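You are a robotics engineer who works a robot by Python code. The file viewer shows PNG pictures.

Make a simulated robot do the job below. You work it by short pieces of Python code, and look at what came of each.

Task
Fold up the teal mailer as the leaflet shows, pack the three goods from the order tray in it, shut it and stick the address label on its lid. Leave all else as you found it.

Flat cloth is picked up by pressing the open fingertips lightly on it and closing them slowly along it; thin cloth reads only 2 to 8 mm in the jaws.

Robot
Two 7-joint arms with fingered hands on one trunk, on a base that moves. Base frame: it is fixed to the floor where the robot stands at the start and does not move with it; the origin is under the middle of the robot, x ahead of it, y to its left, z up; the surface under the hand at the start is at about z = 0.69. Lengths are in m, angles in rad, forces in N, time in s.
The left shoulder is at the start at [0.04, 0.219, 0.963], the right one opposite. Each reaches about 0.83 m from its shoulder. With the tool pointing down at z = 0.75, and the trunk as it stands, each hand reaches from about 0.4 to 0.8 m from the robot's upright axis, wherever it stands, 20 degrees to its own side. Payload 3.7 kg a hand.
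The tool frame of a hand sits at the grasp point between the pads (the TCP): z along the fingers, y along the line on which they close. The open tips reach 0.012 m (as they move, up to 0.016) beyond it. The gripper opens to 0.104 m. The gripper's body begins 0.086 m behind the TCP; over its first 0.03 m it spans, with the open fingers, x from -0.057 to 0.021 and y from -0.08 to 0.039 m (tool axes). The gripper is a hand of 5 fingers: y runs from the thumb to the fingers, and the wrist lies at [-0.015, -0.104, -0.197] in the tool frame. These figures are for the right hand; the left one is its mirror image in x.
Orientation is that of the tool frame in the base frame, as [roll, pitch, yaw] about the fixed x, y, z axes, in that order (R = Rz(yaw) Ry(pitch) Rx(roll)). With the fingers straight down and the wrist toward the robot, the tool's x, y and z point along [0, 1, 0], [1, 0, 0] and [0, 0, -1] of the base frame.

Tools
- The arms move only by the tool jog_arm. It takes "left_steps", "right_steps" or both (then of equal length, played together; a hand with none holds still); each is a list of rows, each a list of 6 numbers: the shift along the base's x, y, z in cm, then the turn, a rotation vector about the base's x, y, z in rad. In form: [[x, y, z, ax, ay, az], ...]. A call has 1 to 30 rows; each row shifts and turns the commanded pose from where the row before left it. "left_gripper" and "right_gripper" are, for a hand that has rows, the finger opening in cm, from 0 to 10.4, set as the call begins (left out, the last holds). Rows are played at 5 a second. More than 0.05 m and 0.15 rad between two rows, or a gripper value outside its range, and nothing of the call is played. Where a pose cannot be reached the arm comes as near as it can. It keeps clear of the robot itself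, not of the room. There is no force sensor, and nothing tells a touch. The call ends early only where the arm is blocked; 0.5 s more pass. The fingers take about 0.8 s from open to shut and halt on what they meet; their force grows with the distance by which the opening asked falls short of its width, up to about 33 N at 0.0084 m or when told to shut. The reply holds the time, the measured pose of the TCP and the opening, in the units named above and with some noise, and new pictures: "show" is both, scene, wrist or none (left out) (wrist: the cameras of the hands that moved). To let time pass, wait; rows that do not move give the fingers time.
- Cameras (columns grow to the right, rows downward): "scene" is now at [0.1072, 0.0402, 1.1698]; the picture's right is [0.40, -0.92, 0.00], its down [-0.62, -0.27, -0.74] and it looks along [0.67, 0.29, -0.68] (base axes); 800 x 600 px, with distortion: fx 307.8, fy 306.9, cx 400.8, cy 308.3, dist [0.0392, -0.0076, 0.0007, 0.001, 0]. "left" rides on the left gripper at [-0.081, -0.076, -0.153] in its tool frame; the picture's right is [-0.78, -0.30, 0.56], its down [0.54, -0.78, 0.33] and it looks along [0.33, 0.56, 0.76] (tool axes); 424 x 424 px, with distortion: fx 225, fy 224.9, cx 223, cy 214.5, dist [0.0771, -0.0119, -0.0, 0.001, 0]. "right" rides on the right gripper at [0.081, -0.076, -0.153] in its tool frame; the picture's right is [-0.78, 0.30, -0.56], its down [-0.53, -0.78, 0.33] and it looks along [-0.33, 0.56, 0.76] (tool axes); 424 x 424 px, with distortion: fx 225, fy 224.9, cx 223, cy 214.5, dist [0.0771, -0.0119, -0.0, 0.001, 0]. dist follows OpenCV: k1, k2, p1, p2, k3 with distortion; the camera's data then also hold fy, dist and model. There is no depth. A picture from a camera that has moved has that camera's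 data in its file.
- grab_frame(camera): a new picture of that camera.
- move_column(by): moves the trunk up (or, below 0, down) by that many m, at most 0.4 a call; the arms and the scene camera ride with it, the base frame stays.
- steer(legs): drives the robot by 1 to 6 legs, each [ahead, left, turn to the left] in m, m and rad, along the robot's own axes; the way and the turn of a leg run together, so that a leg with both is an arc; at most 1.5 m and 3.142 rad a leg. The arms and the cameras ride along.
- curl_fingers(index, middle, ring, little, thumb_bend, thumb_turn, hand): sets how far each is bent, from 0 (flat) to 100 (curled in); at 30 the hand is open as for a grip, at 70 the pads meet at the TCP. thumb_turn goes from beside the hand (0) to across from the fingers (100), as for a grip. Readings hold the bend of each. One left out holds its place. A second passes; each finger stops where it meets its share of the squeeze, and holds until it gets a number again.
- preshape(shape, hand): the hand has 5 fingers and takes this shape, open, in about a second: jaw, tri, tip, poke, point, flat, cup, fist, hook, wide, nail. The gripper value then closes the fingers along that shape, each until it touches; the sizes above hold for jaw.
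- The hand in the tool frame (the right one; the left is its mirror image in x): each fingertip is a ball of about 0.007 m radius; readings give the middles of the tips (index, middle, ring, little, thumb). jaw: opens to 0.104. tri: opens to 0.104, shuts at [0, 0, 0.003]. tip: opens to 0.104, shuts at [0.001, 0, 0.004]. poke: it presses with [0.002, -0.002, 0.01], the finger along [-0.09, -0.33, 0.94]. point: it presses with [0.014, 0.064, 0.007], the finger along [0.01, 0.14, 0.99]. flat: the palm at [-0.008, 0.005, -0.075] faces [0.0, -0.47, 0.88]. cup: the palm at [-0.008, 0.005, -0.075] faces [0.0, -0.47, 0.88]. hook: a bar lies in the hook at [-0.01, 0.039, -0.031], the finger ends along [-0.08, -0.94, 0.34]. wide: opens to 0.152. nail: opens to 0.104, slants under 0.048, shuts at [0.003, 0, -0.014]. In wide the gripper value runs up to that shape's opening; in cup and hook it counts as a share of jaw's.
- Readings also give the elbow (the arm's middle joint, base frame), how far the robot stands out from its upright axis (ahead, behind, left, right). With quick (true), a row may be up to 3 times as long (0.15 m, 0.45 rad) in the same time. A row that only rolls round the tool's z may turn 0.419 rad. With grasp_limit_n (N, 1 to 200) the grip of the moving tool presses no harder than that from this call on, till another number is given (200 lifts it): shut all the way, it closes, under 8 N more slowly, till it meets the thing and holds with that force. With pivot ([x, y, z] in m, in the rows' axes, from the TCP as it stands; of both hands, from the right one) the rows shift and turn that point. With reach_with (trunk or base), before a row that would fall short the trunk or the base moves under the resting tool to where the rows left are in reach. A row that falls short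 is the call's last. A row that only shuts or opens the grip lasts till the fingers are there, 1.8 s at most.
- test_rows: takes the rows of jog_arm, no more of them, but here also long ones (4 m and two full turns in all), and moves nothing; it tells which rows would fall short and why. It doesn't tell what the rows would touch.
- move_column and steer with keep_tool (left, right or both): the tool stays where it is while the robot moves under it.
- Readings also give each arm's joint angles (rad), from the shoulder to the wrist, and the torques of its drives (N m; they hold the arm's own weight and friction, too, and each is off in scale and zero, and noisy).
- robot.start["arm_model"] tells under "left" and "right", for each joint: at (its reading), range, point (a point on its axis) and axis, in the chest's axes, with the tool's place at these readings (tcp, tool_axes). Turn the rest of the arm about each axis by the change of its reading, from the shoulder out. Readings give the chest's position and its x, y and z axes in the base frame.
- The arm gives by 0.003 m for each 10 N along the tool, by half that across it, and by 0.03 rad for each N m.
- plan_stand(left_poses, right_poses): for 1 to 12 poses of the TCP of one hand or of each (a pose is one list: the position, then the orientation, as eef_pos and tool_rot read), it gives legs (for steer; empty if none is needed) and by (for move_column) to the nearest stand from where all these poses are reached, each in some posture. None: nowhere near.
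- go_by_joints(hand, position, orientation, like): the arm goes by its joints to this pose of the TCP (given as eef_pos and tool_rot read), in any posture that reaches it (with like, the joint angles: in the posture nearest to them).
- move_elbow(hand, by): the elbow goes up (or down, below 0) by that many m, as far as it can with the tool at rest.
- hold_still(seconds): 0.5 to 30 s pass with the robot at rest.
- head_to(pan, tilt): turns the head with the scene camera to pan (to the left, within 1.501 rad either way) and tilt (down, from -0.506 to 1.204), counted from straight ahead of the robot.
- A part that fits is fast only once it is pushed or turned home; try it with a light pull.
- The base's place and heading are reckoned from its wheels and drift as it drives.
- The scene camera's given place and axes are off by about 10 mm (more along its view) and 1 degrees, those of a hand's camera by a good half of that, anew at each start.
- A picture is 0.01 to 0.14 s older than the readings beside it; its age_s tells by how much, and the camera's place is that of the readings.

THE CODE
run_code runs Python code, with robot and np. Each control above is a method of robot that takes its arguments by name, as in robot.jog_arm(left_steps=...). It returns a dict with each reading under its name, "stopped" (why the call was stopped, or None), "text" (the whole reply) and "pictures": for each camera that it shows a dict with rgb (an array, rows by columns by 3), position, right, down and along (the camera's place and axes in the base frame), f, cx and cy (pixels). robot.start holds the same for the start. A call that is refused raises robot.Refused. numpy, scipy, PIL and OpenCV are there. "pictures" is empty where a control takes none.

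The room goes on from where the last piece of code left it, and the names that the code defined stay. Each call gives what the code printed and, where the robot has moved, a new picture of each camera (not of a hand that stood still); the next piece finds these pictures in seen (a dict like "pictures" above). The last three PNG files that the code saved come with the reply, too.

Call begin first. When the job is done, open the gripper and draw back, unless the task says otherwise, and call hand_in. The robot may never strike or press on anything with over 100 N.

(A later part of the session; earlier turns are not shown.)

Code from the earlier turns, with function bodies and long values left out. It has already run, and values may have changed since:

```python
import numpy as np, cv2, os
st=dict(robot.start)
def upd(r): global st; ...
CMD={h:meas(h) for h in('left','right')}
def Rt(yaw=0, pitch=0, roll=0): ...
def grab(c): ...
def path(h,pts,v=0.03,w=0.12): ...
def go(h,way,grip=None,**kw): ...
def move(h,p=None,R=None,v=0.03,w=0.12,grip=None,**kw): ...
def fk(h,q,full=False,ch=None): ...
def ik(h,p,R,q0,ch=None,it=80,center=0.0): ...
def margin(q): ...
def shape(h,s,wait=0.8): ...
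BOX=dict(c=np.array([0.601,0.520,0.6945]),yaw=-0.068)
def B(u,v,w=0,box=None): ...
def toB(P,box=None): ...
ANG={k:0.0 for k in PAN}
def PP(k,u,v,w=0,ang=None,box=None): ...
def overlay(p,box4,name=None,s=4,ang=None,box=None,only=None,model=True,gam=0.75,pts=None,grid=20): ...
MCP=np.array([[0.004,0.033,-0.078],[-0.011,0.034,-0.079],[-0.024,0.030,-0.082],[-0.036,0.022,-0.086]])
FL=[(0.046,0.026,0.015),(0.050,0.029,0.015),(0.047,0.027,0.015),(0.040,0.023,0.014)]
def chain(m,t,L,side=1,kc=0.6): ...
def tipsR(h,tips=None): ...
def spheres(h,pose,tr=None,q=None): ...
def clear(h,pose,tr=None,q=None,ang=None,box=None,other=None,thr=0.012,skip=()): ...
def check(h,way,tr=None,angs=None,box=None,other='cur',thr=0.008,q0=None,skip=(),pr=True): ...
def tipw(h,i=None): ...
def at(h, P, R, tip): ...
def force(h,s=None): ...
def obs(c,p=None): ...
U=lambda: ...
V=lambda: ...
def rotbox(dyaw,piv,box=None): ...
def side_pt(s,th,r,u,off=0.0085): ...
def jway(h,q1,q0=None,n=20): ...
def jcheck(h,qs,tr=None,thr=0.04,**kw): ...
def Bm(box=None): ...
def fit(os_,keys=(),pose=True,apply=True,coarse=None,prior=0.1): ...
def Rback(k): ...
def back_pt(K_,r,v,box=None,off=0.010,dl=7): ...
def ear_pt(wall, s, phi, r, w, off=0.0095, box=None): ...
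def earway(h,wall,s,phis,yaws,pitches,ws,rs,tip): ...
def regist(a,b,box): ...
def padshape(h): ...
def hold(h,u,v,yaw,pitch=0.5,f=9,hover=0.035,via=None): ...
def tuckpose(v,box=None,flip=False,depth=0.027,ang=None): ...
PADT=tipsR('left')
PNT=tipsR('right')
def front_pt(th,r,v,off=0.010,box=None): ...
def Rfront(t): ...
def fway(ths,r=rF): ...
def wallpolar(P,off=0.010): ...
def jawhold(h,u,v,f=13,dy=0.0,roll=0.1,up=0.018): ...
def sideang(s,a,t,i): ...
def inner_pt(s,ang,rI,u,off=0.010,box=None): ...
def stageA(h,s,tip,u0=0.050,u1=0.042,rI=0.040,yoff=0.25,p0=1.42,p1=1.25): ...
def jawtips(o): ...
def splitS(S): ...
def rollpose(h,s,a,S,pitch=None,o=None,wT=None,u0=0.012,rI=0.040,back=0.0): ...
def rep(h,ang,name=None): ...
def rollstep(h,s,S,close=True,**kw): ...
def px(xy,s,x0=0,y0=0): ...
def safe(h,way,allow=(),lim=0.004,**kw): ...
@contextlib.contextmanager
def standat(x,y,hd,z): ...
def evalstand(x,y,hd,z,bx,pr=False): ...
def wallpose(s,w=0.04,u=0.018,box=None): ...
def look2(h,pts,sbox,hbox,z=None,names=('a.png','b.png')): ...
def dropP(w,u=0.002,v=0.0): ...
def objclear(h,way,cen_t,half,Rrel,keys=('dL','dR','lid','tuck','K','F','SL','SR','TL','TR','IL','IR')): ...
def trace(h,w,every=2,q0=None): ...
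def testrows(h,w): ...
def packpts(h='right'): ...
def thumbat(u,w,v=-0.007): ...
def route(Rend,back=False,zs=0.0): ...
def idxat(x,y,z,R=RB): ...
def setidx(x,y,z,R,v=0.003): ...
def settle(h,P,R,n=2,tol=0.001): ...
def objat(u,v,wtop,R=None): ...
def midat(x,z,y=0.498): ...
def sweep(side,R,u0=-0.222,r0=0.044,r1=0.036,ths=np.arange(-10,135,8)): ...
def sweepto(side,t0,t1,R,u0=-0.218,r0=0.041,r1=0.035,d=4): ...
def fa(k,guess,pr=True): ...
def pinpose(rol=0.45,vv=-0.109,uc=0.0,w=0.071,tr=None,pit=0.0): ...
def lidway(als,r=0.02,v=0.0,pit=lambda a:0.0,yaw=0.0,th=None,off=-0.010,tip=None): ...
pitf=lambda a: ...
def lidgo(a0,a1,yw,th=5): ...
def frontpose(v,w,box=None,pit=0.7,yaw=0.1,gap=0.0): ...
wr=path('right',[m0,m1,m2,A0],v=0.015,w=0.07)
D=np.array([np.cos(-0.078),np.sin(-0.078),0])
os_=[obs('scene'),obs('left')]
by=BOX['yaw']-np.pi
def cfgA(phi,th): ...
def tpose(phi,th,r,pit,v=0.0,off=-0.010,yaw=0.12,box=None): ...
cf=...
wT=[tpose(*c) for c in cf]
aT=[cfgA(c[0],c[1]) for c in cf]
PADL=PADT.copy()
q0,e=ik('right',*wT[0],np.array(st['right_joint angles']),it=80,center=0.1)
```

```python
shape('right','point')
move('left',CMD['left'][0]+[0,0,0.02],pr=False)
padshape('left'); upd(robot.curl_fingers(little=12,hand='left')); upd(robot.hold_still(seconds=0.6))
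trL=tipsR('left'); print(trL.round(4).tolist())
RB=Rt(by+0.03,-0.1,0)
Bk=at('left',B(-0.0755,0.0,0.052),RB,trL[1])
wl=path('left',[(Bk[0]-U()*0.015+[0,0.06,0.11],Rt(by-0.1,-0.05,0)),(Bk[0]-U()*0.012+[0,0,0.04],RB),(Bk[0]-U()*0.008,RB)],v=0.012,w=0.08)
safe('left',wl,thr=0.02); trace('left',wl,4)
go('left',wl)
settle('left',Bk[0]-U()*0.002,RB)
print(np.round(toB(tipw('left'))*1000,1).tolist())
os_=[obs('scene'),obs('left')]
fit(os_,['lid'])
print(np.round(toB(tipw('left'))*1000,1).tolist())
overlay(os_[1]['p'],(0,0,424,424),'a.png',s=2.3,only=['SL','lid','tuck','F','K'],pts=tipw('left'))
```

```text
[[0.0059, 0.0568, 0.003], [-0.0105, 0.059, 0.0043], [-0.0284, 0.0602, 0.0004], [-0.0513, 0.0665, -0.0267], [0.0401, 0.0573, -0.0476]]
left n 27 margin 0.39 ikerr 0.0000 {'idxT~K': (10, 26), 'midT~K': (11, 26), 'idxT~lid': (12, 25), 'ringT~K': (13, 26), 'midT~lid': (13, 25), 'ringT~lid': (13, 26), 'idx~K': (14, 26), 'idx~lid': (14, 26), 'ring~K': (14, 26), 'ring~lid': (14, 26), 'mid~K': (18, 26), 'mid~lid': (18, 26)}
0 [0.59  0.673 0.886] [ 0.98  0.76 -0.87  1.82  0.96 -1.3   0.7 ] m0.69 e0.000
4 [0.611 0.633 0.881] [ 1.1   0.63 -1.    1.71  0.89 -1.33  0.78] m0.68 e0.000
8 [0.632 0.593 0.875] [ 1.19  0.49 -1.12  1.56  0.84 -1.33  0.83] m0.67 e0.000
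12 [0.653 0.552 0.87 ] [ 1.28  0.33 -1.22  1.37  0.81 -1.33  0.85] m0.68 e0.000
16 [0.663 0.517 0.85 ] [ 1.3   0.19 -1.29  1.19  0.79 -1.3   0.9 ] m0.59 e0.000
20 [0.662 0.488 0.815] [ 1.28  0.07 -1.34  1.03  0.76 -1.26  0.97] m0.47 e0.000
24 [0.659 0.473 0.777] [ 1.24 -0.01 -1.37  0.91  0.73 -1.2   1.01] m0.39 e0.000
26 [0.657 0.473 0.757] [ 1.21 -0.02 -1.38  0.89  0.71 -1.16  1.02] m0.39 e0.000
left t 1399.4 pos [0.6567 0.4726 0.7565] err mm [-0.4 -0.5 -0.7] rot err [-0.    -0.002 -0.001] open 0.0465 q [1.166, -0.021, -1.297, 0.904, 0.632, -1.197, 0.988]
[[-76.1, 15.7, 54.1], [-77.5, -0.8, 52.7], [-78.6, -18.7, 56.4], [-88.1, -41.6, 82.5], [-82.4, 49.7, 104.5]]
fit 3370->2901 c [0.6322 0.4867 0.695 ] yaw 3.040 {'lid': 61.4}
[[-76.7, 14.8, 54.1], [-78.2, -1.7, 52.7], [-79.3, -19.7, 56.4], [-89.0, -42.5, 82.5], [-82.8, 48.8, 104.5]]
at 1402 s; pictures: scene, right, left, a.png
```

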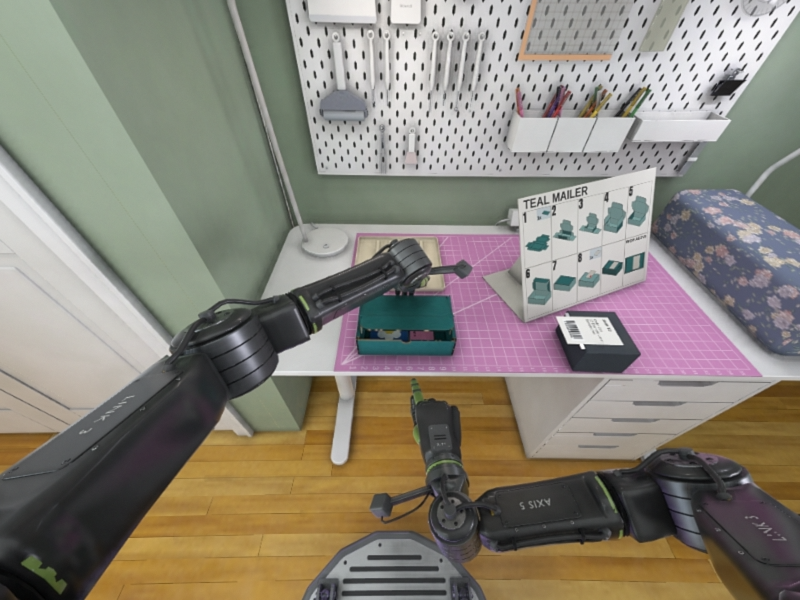

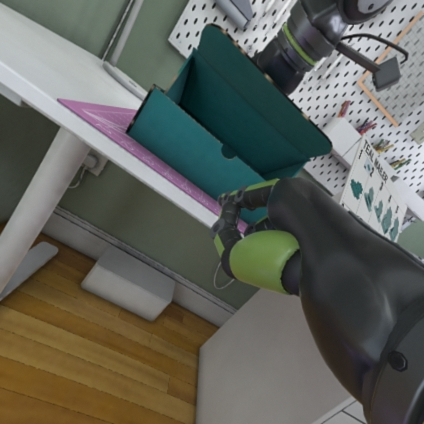

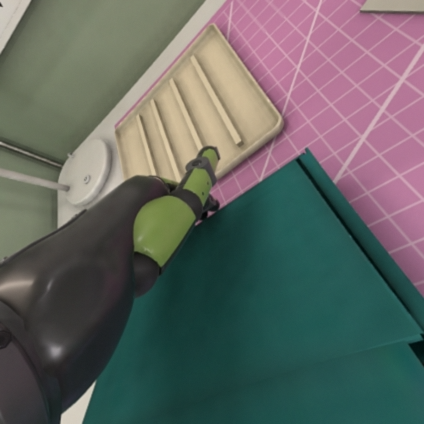

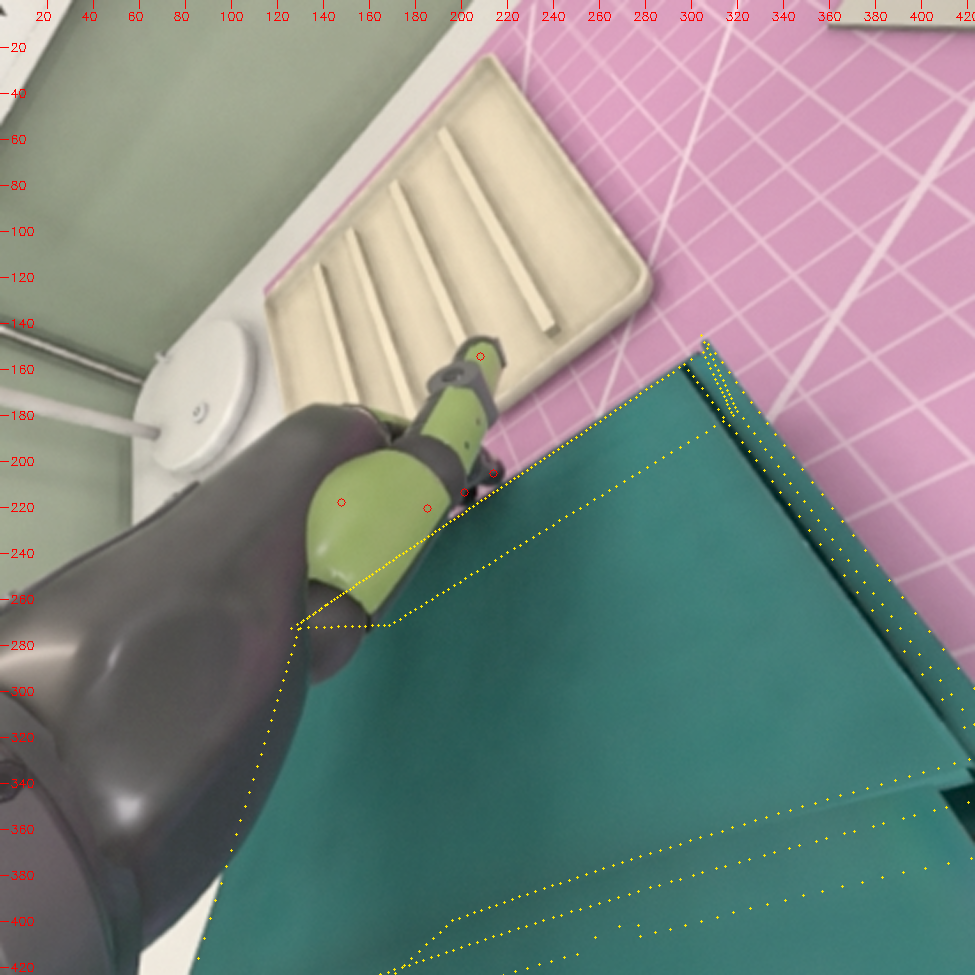

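```python
move('left',CMD['left'][0]+U()*0.002,pr=False)
print(tipsR('right').round(4).tolist())
R1=tpose(28,0,0.048,0.55)[1]
wr=path('right',[at('right',B(0.155,0.0,0.09),R1,PNT[0]),at('right',B(0.14,0.0,0.16),R1,PNT[0]),tpose(29,0,0.047,0.55)],v=0.012,w=0.07)
safe('right',wr,thr=0.02); trace('right',wr,4)
go('right',wr)
f0=force('right'); fL0=force('left')
w=path('right',[tpose(22,1,0.047,0.53),tpose(15,3,0.047,0.5),tpose(8,5,0.047,0.48),tpose(0,8,0.047,0.45)],v=0.006)
go('right',w); print(np.round(force('right')-f0,1),np.round(toB(tipw('right',0))*1000,1))
ANG.update(cfgA(1,7))
def view3(name='a.png',only=('lid','tuck','F'),sb=(340,270,470,380),rb=(60,60,330,300),lb=(200,130,424,424)):
    ps,pr_,pl=grab('scene'),grab('right'),grab('left')
    t=tipw('right')[:1]
    overlay(ps,sb,'a.png',s=1000/(sb[2]-sb[0]),only=only,pts=t,grid=10)
    overlay(pr_,rb,'b.png',s=1000/(rb[2]-rb[0]),only=only,pts=t)
    overlay(pl,lb,'c.png',s=900/(lb[3]-lb[1]),only=only)
    return ps,pr_,pl
view3();
```

```text
[[0.0131, 0.0592, 0.0025], [-0.0101, -0.0073, -0.0571], [-0.0252, -0.0086, -0.0628], [-0.037, -0.0101, -0.0677], [0.0177, 0.0306, -0.0274]]
right n 17 margin 0.20 ikerr 0.0000 {'idxT~tuck': (5, 14), 'idx~tuck': (16, 15), 'idx~OTHER': (17, 16)}
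0 [0.43  0.476 0.7  ] [ 0.6   0.54 -1.72  1.96 -0.77 -1.49  1.74] m0.52 e0.000
4 [0.426 0.485 0.741] [ 0.46  0.55 -1.47  2.13 -0.69 -1.43  1.46] m0.39 e0.000
8 [0.432 0.487 0.787] [ 0.4   0.52 -1.29  2.25 -0.6  -1.44  1.25] m0.27 e0.000
12 [0.45  0.485 0.821] [ 0.37  0.46 -1.13  2.29 -0.52 -1.44  1.08] m0.22 e0.000
16 [0.492 0.481 0.82 ] [ 0.39  0.42 -1.02  2.18 -0.44 -1.33  1.02] m0.34 e0.000
right t 1407.4 pos [0.4915 0.4816 0.8194] err mm [-0.9  0.9 -0.3] rot err [-0.001  0.     0.002] open 0.0 q [0.922, 0.557, -1.58, 2.189, -0.279, -1.529, 1.518]
right t 1411.1 pos [0.4593 0.484  0.7334] err mm [-2.3  0.5 -0.8] rot err [-0.003 -0.003 -0.004] open 0.0959 q [0.784, 0.541, -1.656, 2.072, -0.367, -1.461, 1.604]
[-0.1 -0.2 -1.4] [117.1  -0.4  66.1]
at 1411 s; pictures: scene, right, a.png, b.png, c.png
```

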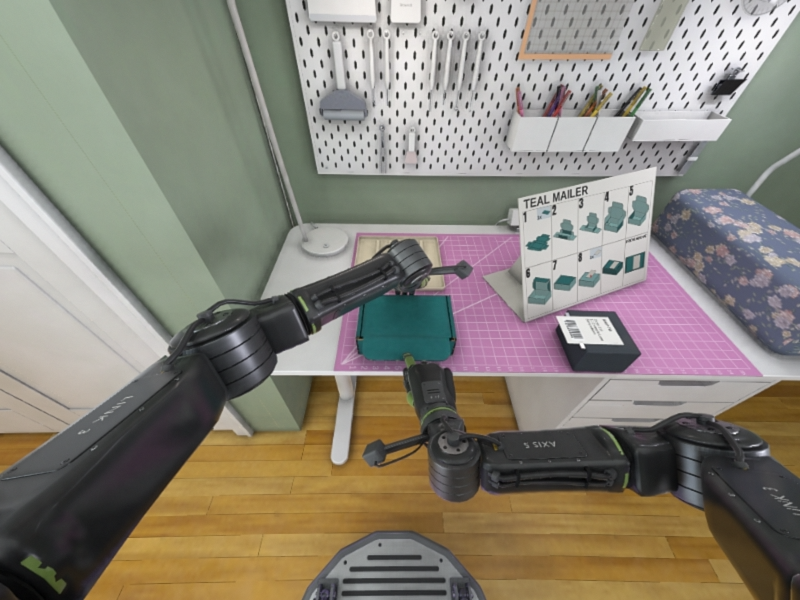

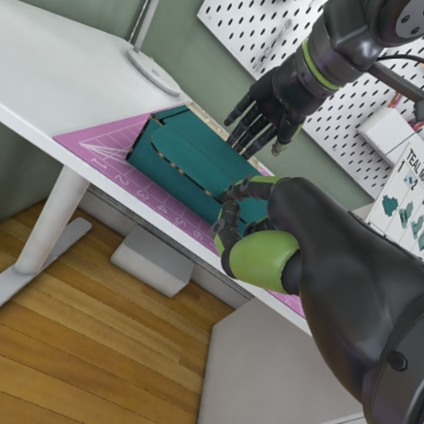

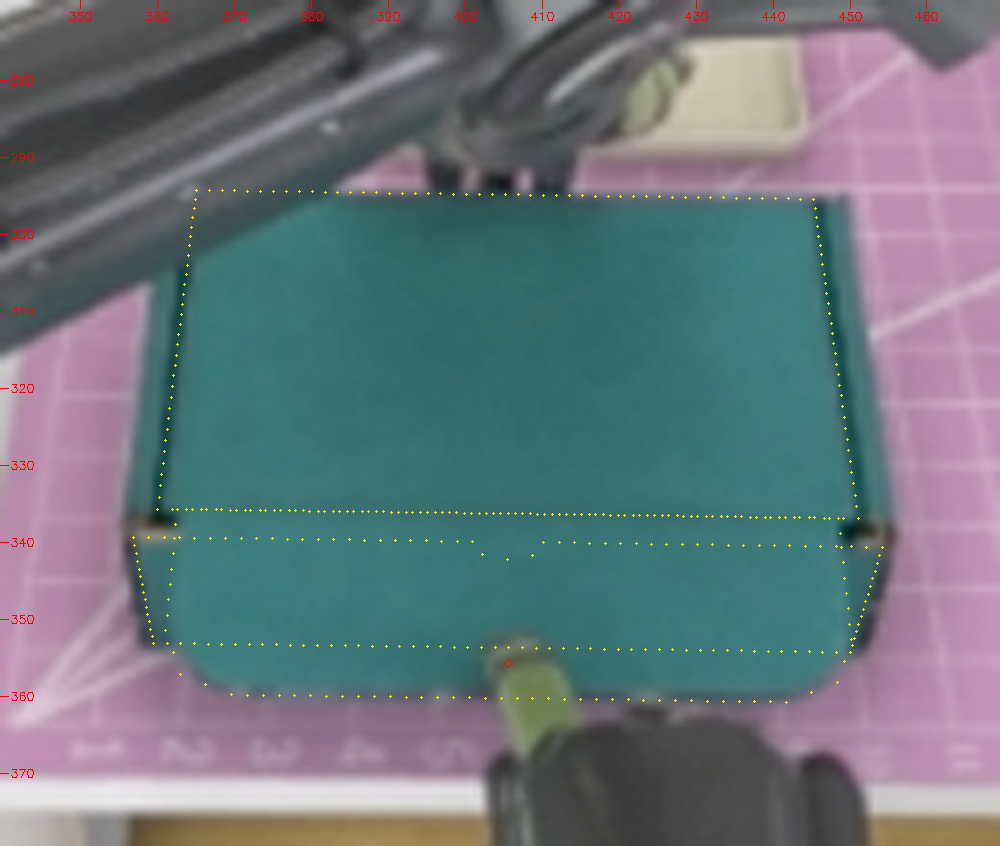

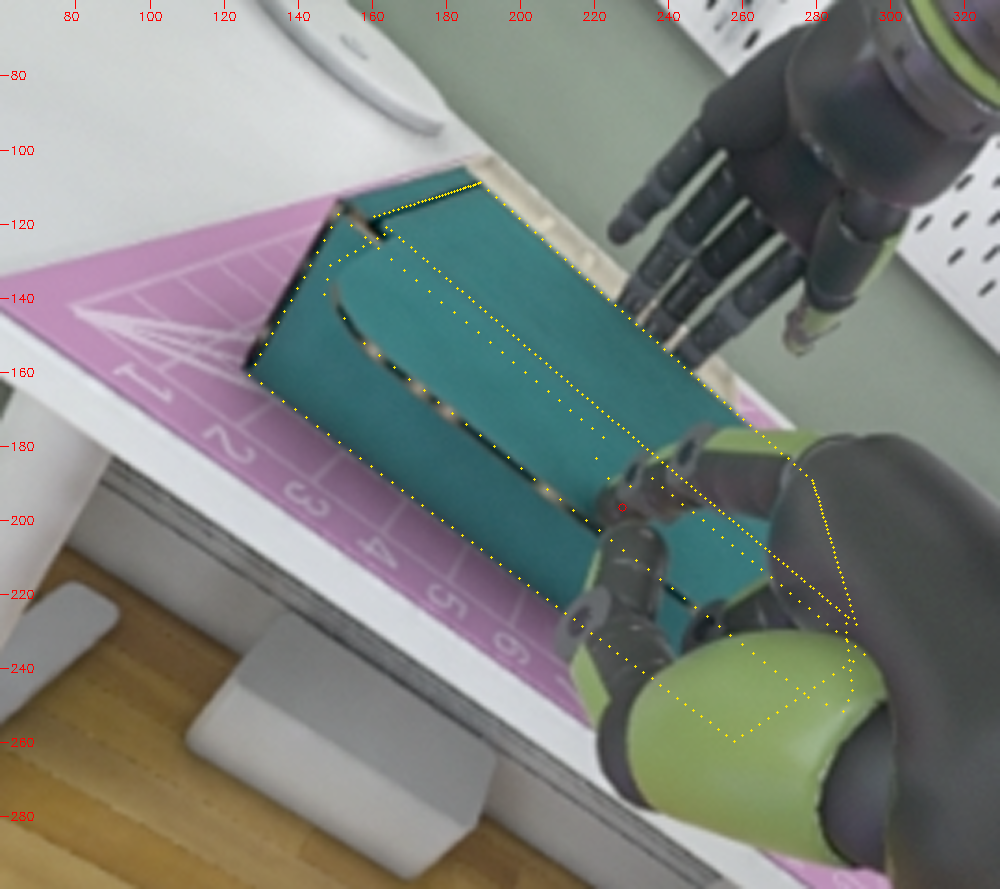

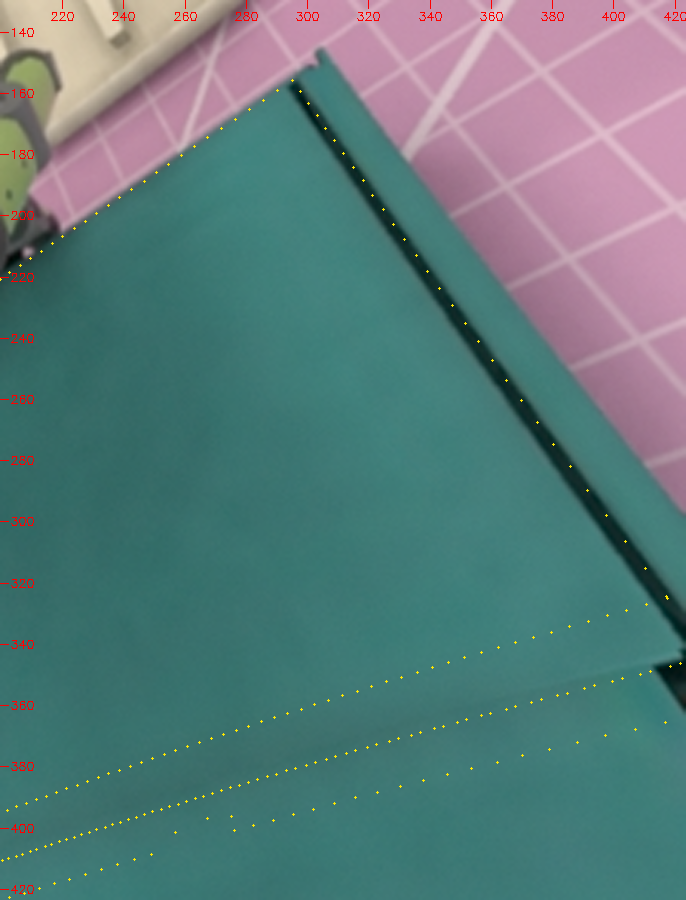

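```python
def tgo(cfs,v=0.003,du=0.0,dw=0.0):
    for c in cfs:
        p,R=tpose(*c); w=path('right',[(p+U()*du+[0,0,dw],R)],v=v,w=0.03)
        go('right',w,pr=False)
        print(c,'tgt',np.round(toB(p+R@PNT[0])*1000,1)[[0,2]],'tip',np.round(toB(tipw('right',0))*1000,1),'dF',np.round(force('right')-f0,1),'L',np.round(force('left')-fL0,1),np.round(toB(tipw('left'))[:3,0]*1000,1))
tgo([(0.5,20,0.047,0.48),(1,33,0.0465,0.51),(2,45,0.046,0.55),(3,54,0.0455,0.6)])
ANG.update(cfgA(3,50)); view3();
```

```text
(0.5, 20, 0.047, 0.48) tgt [114.4  58.5] tip [116.2  -0.4  59.8] dF [ 2.8  1.1 -6.1] L [-0.4 -0.7  0.6] [-76.2 -75.9 -77. ]
(1, 33, 0.0465, 0.51) tgt [111.5  49.7] tip [111.8  -3.   52.5] dF [ 4.3  1.1 -8.4] L [ 0.1 -0.2  0.5] [-76.  -75.7 -76.8]
(2, 45, 0.046, 0.55) tgt [107.1  44.1] tip [109.   -3.7  47.9] dF [  7.9   2.3 -12.2] L [ 0.1 -0.3 -0.1] [-76.1 -75.8 -76.9]
(3, 54, 0.0455, 0.6) tgt [103.   41.4] tip [105.4  -3.7  45.9] dF [  7.9   1.6 -11.6] L [-0.6  0.4  0.9] [-76.3 -76.  -77.2]
at 1416 s; pictures: scene, right, a.png, b.png, c.png
```

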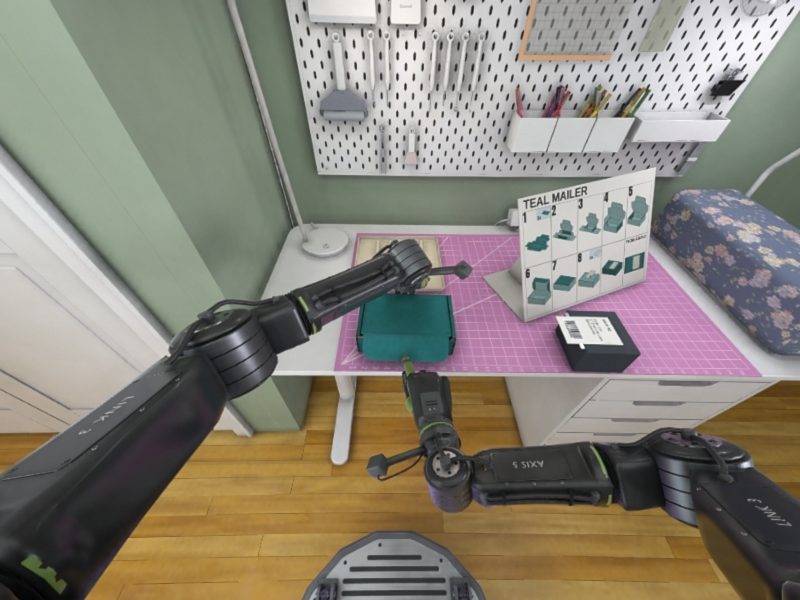

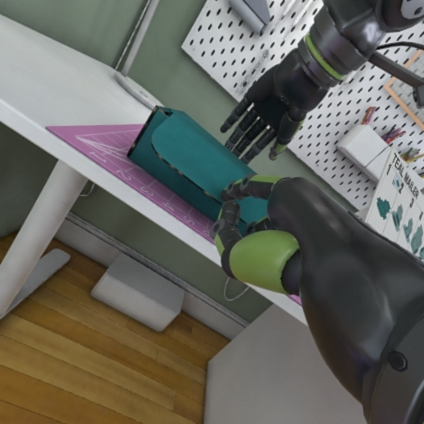

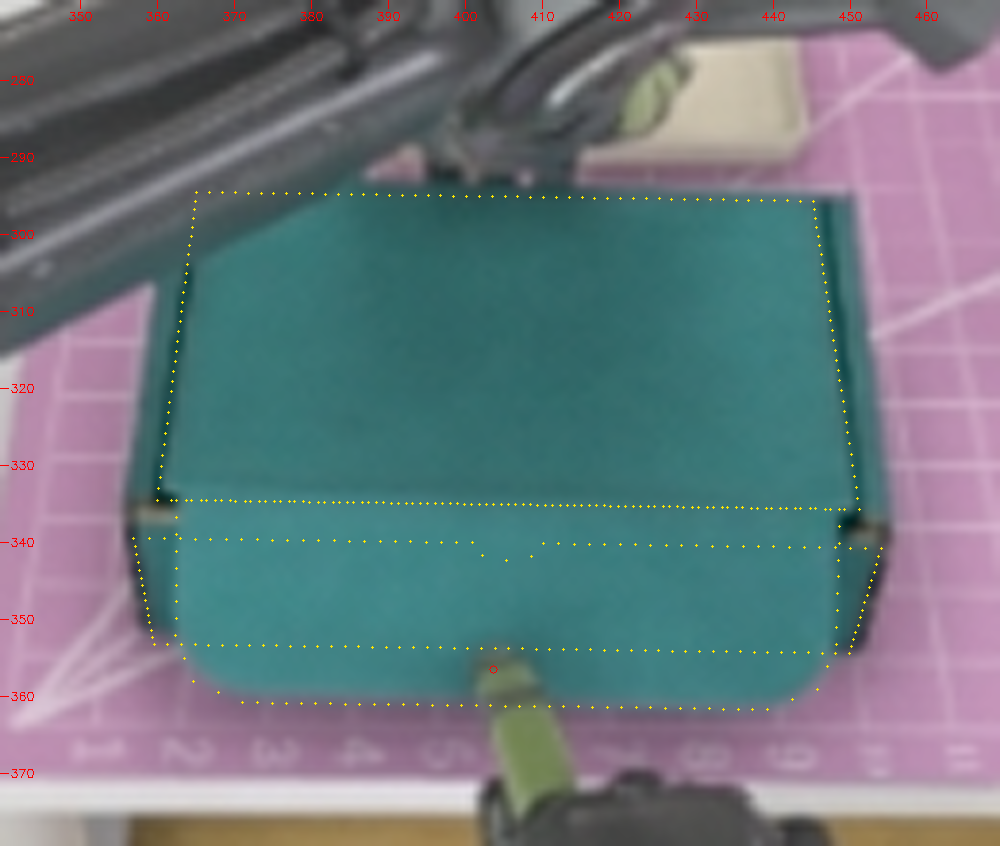

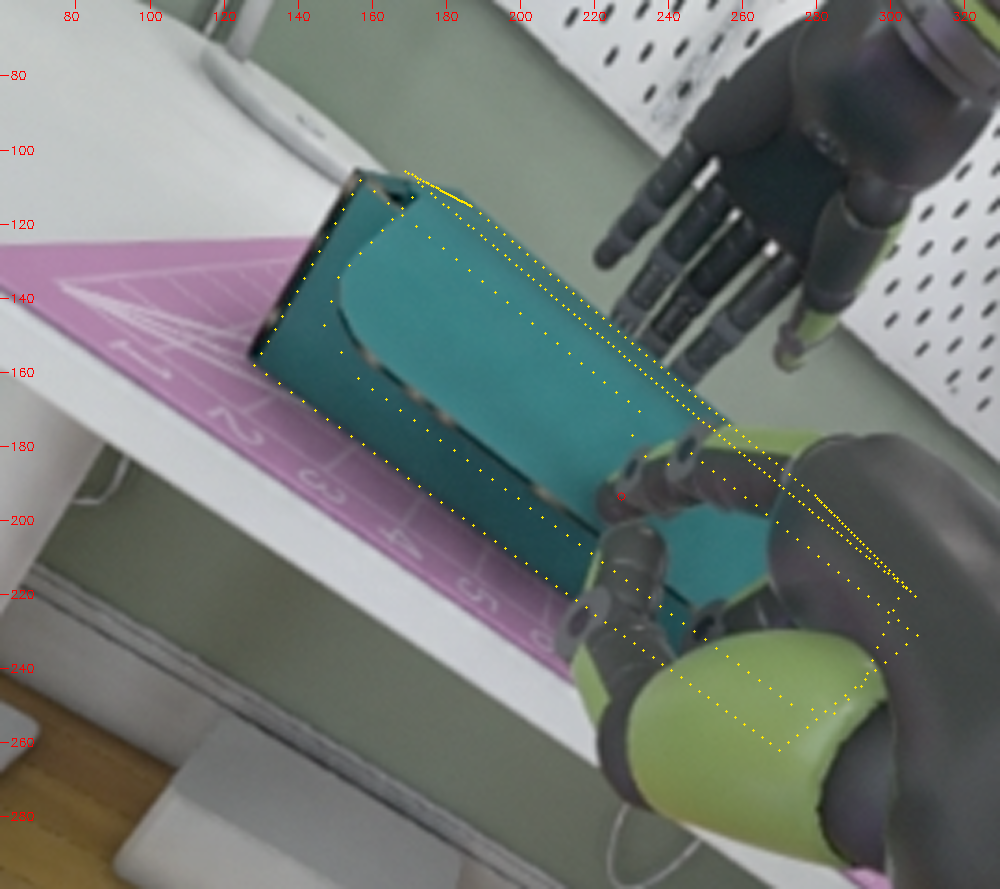

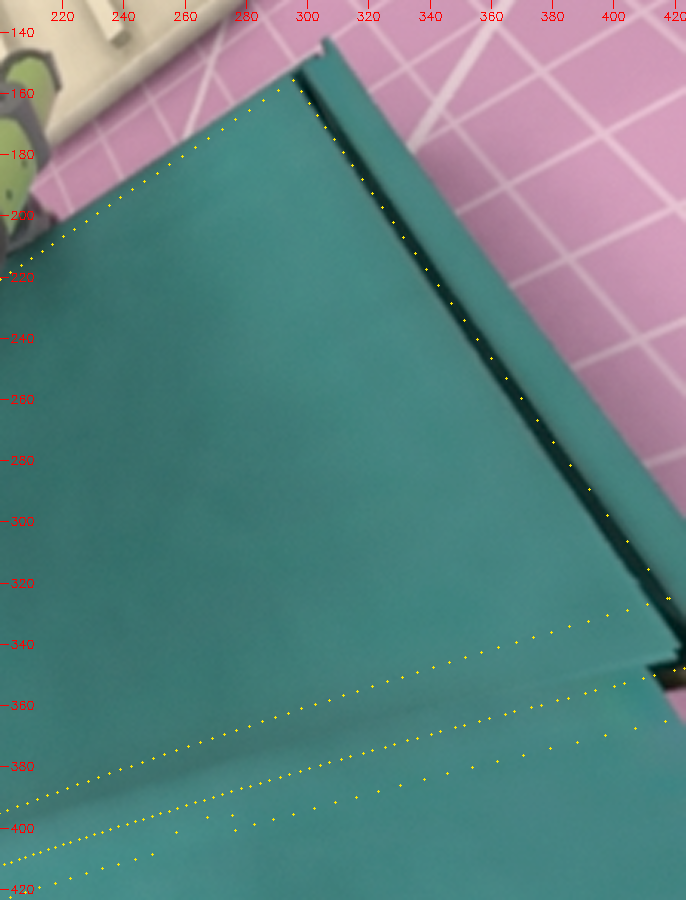

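```python
ANG['F']=88; ANG.update(cfgA(3,45))
os_=[obs('scene'),obs('left'),obs('right')]
fit(os_,[])
def forcetip(h,i=0):
    P,Q,pts,ax=fk(h,st[h+'_joint angles'],True); T=P+Q@np.array(st[h+'_fingertips'][i]); J=np.cross(ax,T-pts)
    w=np.array([1,1,1,1,2,2,2.])
    return np.linalg.lstsq(J*w[:,None],np.array(st[h+'_joint torques'])*w,rcond=None)[0]
print(np.round(toB(tipw('right',0))*1000,1),np.round(toB(tipw('left'))[:3]*1000,1).tolist(),st['right_fingertips'][0])
tgo([(4,60,0.046,0.66),(5,67,0.0455,0.72),(7,74,0.045,0.78)],dw=0.001)
ANG.update(cfgA(6,66)); view3();
```

```text
fit 3538->2906 c [0.636  0.4853 0.695 ] yaw 3.018 {}
[109.4  -2.3  45.9] [[-72.6, 11.9, 54.4], [-72.0, -4.7, 52.8], [-72.7, -22.7, 56.5]] [0.0141, 0.0645, -0.0007]
(4, 60, 0.046, 0.66) tgt [100.4  40.1] tip [102.4  -1.3  40.1] dF [  9.6   1.6 -10.2] L [-1.8  0.2  1. ] [-74.  -72.5 -72.5]
(5, 67, 0.0455, 0.72) tgt [96.4 39.5] tip [101.7  -2.1  37.9] dF [ 12.9   2.4 -11.1] L [-6.3  1.4  0.7] [-71.8 -74.4 -75.2]
(7, 74, 0.045, 0.78) tgt [92.6 41.9] tip [98.6 -3.4 41.2] dF [12.9  2.1 -8.6] L [-6.4  0.9  1.2] [-73.7 -75.4 -74.9]
at 1420 s; pictures: scene, right, a.png, b.png, c.png
```

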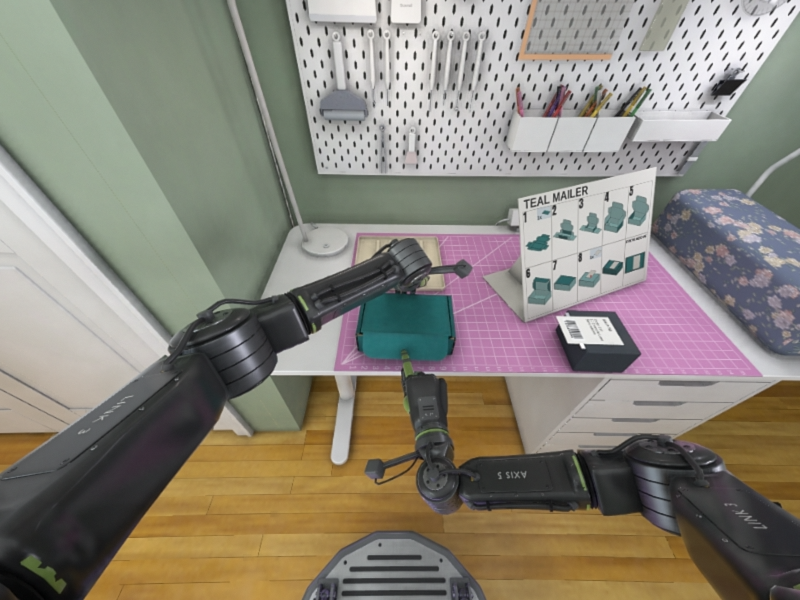

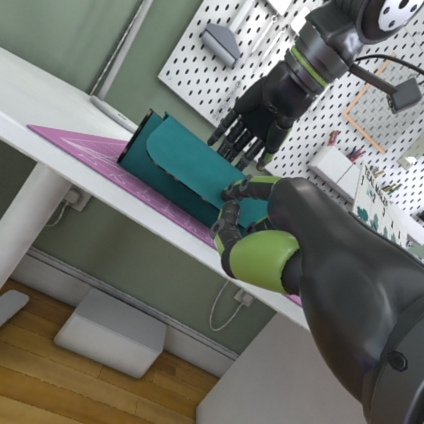

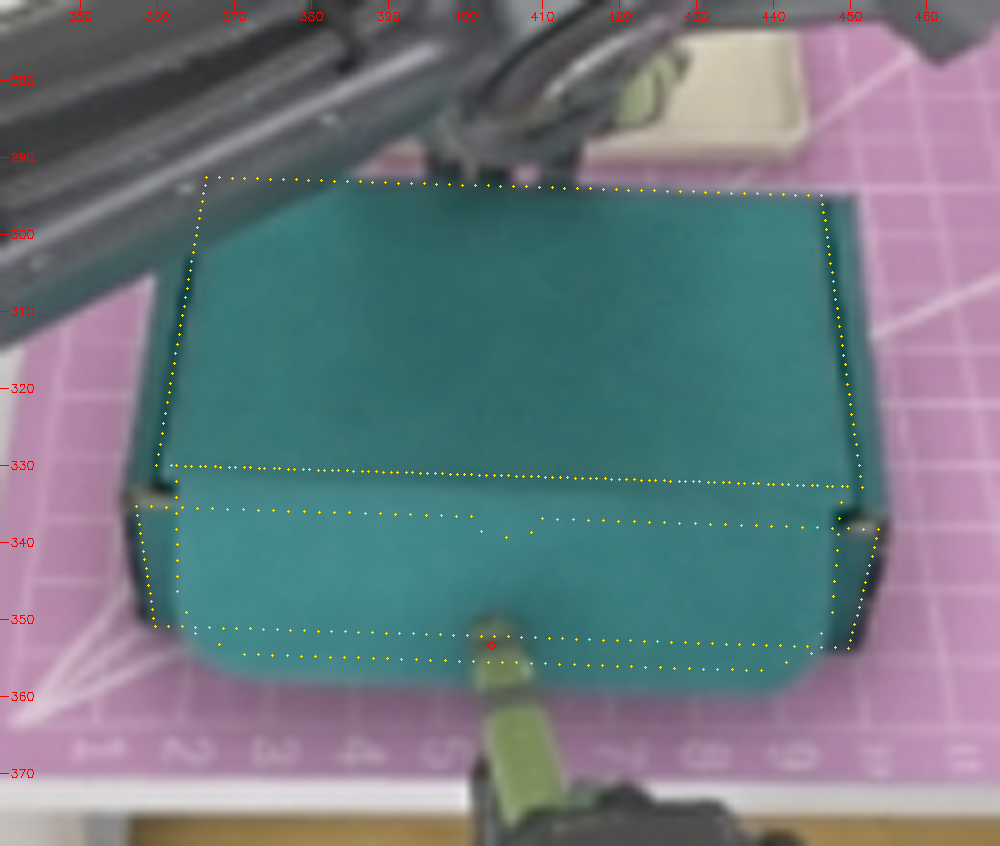

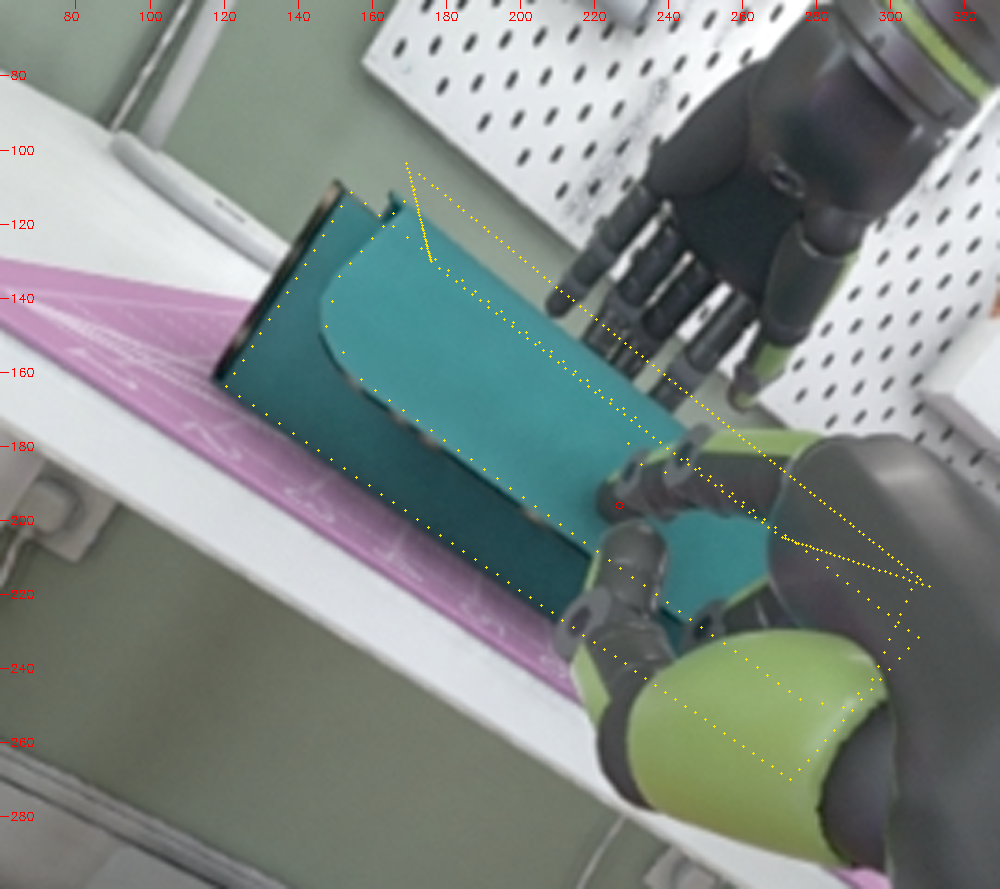

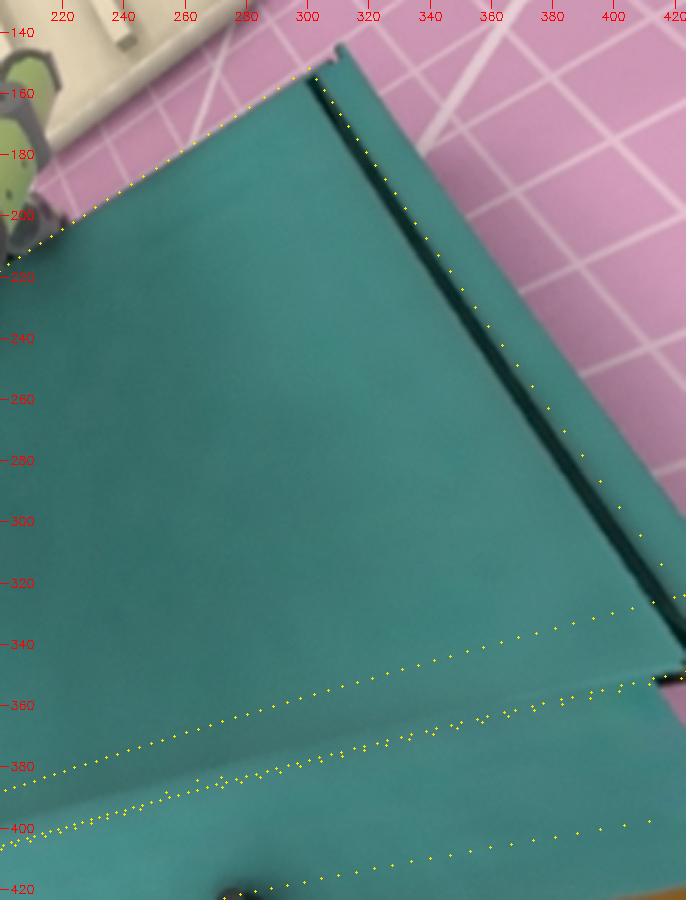

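```python
tgo([(5,65,0.040,0.80),(7,73,0.040,0.82),(9,79,0.040,0.83),(13,85,0.0395,0.84)],du=-0.0055,dw=0.0005)
ANG.update(cfgA(11,80)); view3(rb=(80,40,330,280));
```

```text
(5, 65, 0.04, 0.8) tgt [94.9 45.3] tip [94.1 -1.4 46. ] dF [12.2  1.9 -9.8] L [-4.9  0.1 -0.6] [-74.3 -73.8 -74.7]
(7, 73, 0.04, 0.82) tgt [91.2 47. ] tip [90.8 -4.3 47.3] dF [ 14.9   3.2 -11.2] L [-7.  -0.   0.4] [-74.1 -74.4 -74. ]
(9, 79, 0.04, 0.83) tgt [88.2 49.7] tip [89.4 -3.3 49.3] dF [ 13.5   1.7 -10.7] L [-5.6  2.6  1. ] [-75.5 -75.6 -75.5]
(13, 85, 0.0395, 0.84) tgt [85.1 58.3] tip [83.7 -2.3 55.7] dF [10.5  0.9 -7.6] L [-4.7  2.5 -0.1] [-75.  -75.7 -76. ]
at 1424 s; pictures: scene, right, left, a.png, b.png, c.png
```

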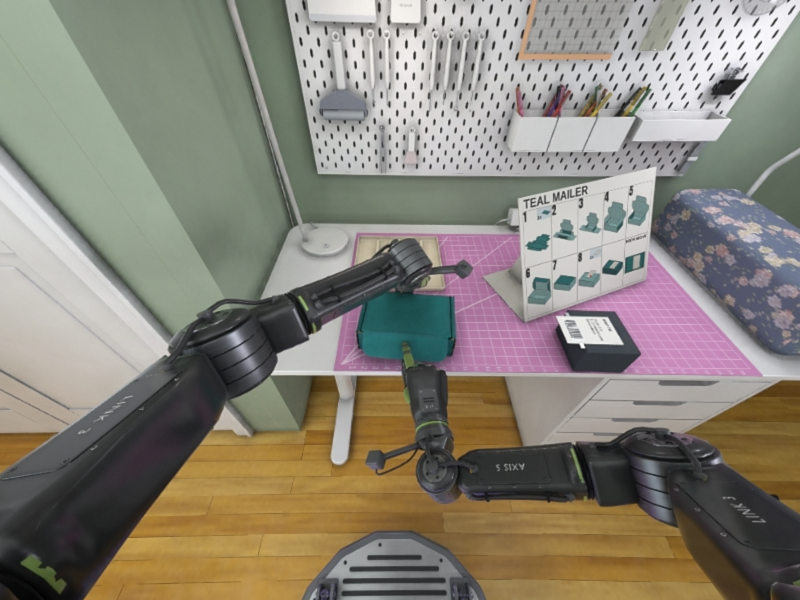

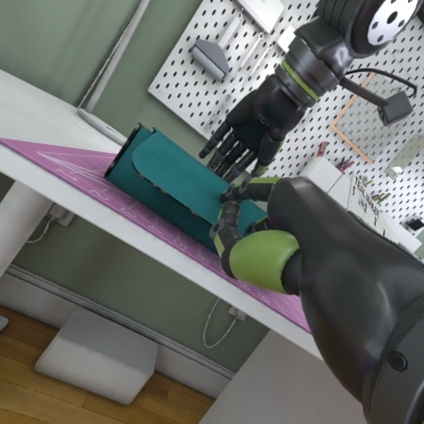

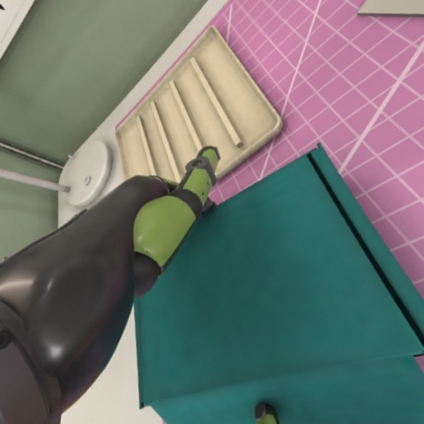

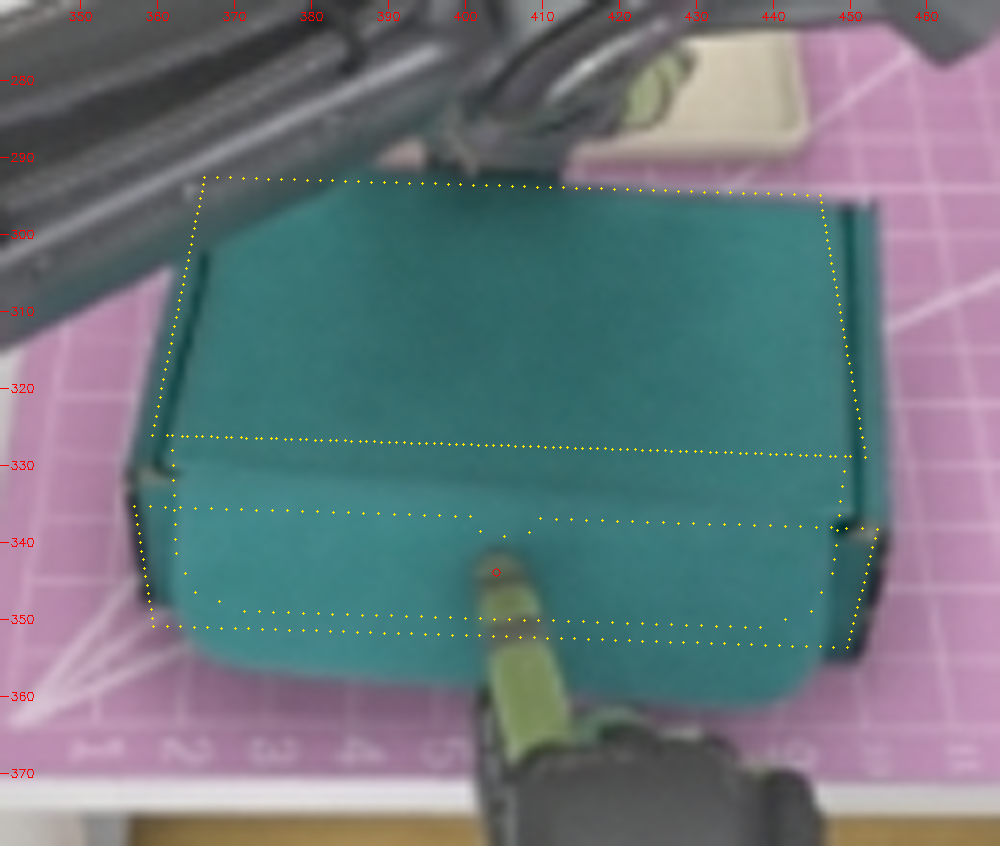

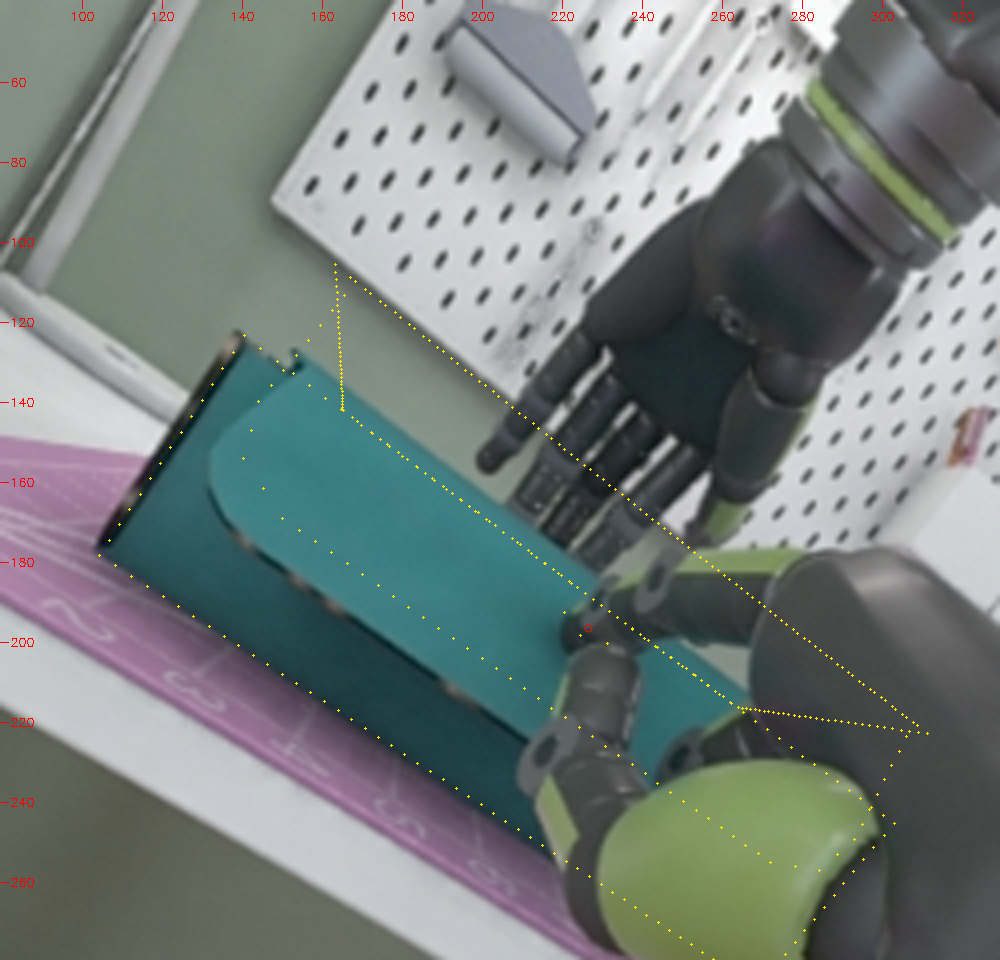

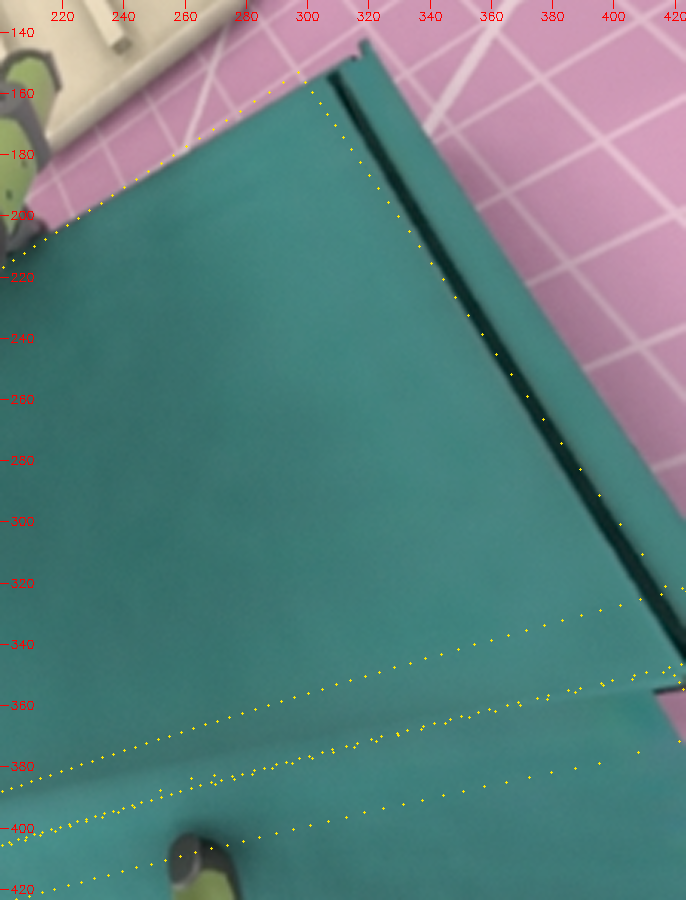

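```python
p,R=CMD['right']
w=path('right',[(p+U()*0.02+[0,0,0.012],R),(p+U()*0.045+[0,0,0.04],R),(p+U()*0.06+[0,0,0.085],Rt(by+0.12,0.6))],v=0.005)
go('right',w)
ANG.update(cfgA(24,28)); ANG['F']=86; BOX.update(rotbox(-0.06,B(0.0,0)))
os_=[obs('scene'),obs('left'),obs('right')]
fit(os_,[]); fit(os_,['lid','tuck'],coarse=True)
print(np.round(toB(tipw('right',0))*1000,1),np.round(toB(tipw('left'))[:3]*1000,1).tolist())
view3(rb=(60,60,330,300));
```

```text
right t 1429.2 pos [0.4533 0.4908 0.7911] err mm [-2.1  1.9 -0.4] rot err [-0.001  0.006 -0.003] open 0.0963 q [0.784, 0.532, -1.646, 2.197, -0.499, -1.587, 1.548]
fit 7141->3313 c [0.6299 0.4795 0.695 ] yaw 2.930 {}
fit 3270->2588 c [0.6302 0.4795 0.695 ] yaw 2.926 {'lid': 70.7, 'tuck': 41.4}
[127.6   1.1 131.6] [[-79.2, -1.0, 53.7], [-76.4, -18.3, 52.2], [-76.1, -34.6, 57.0]]
at 1429 s; pictures: scene, right, a.png, b.png, c.png
```

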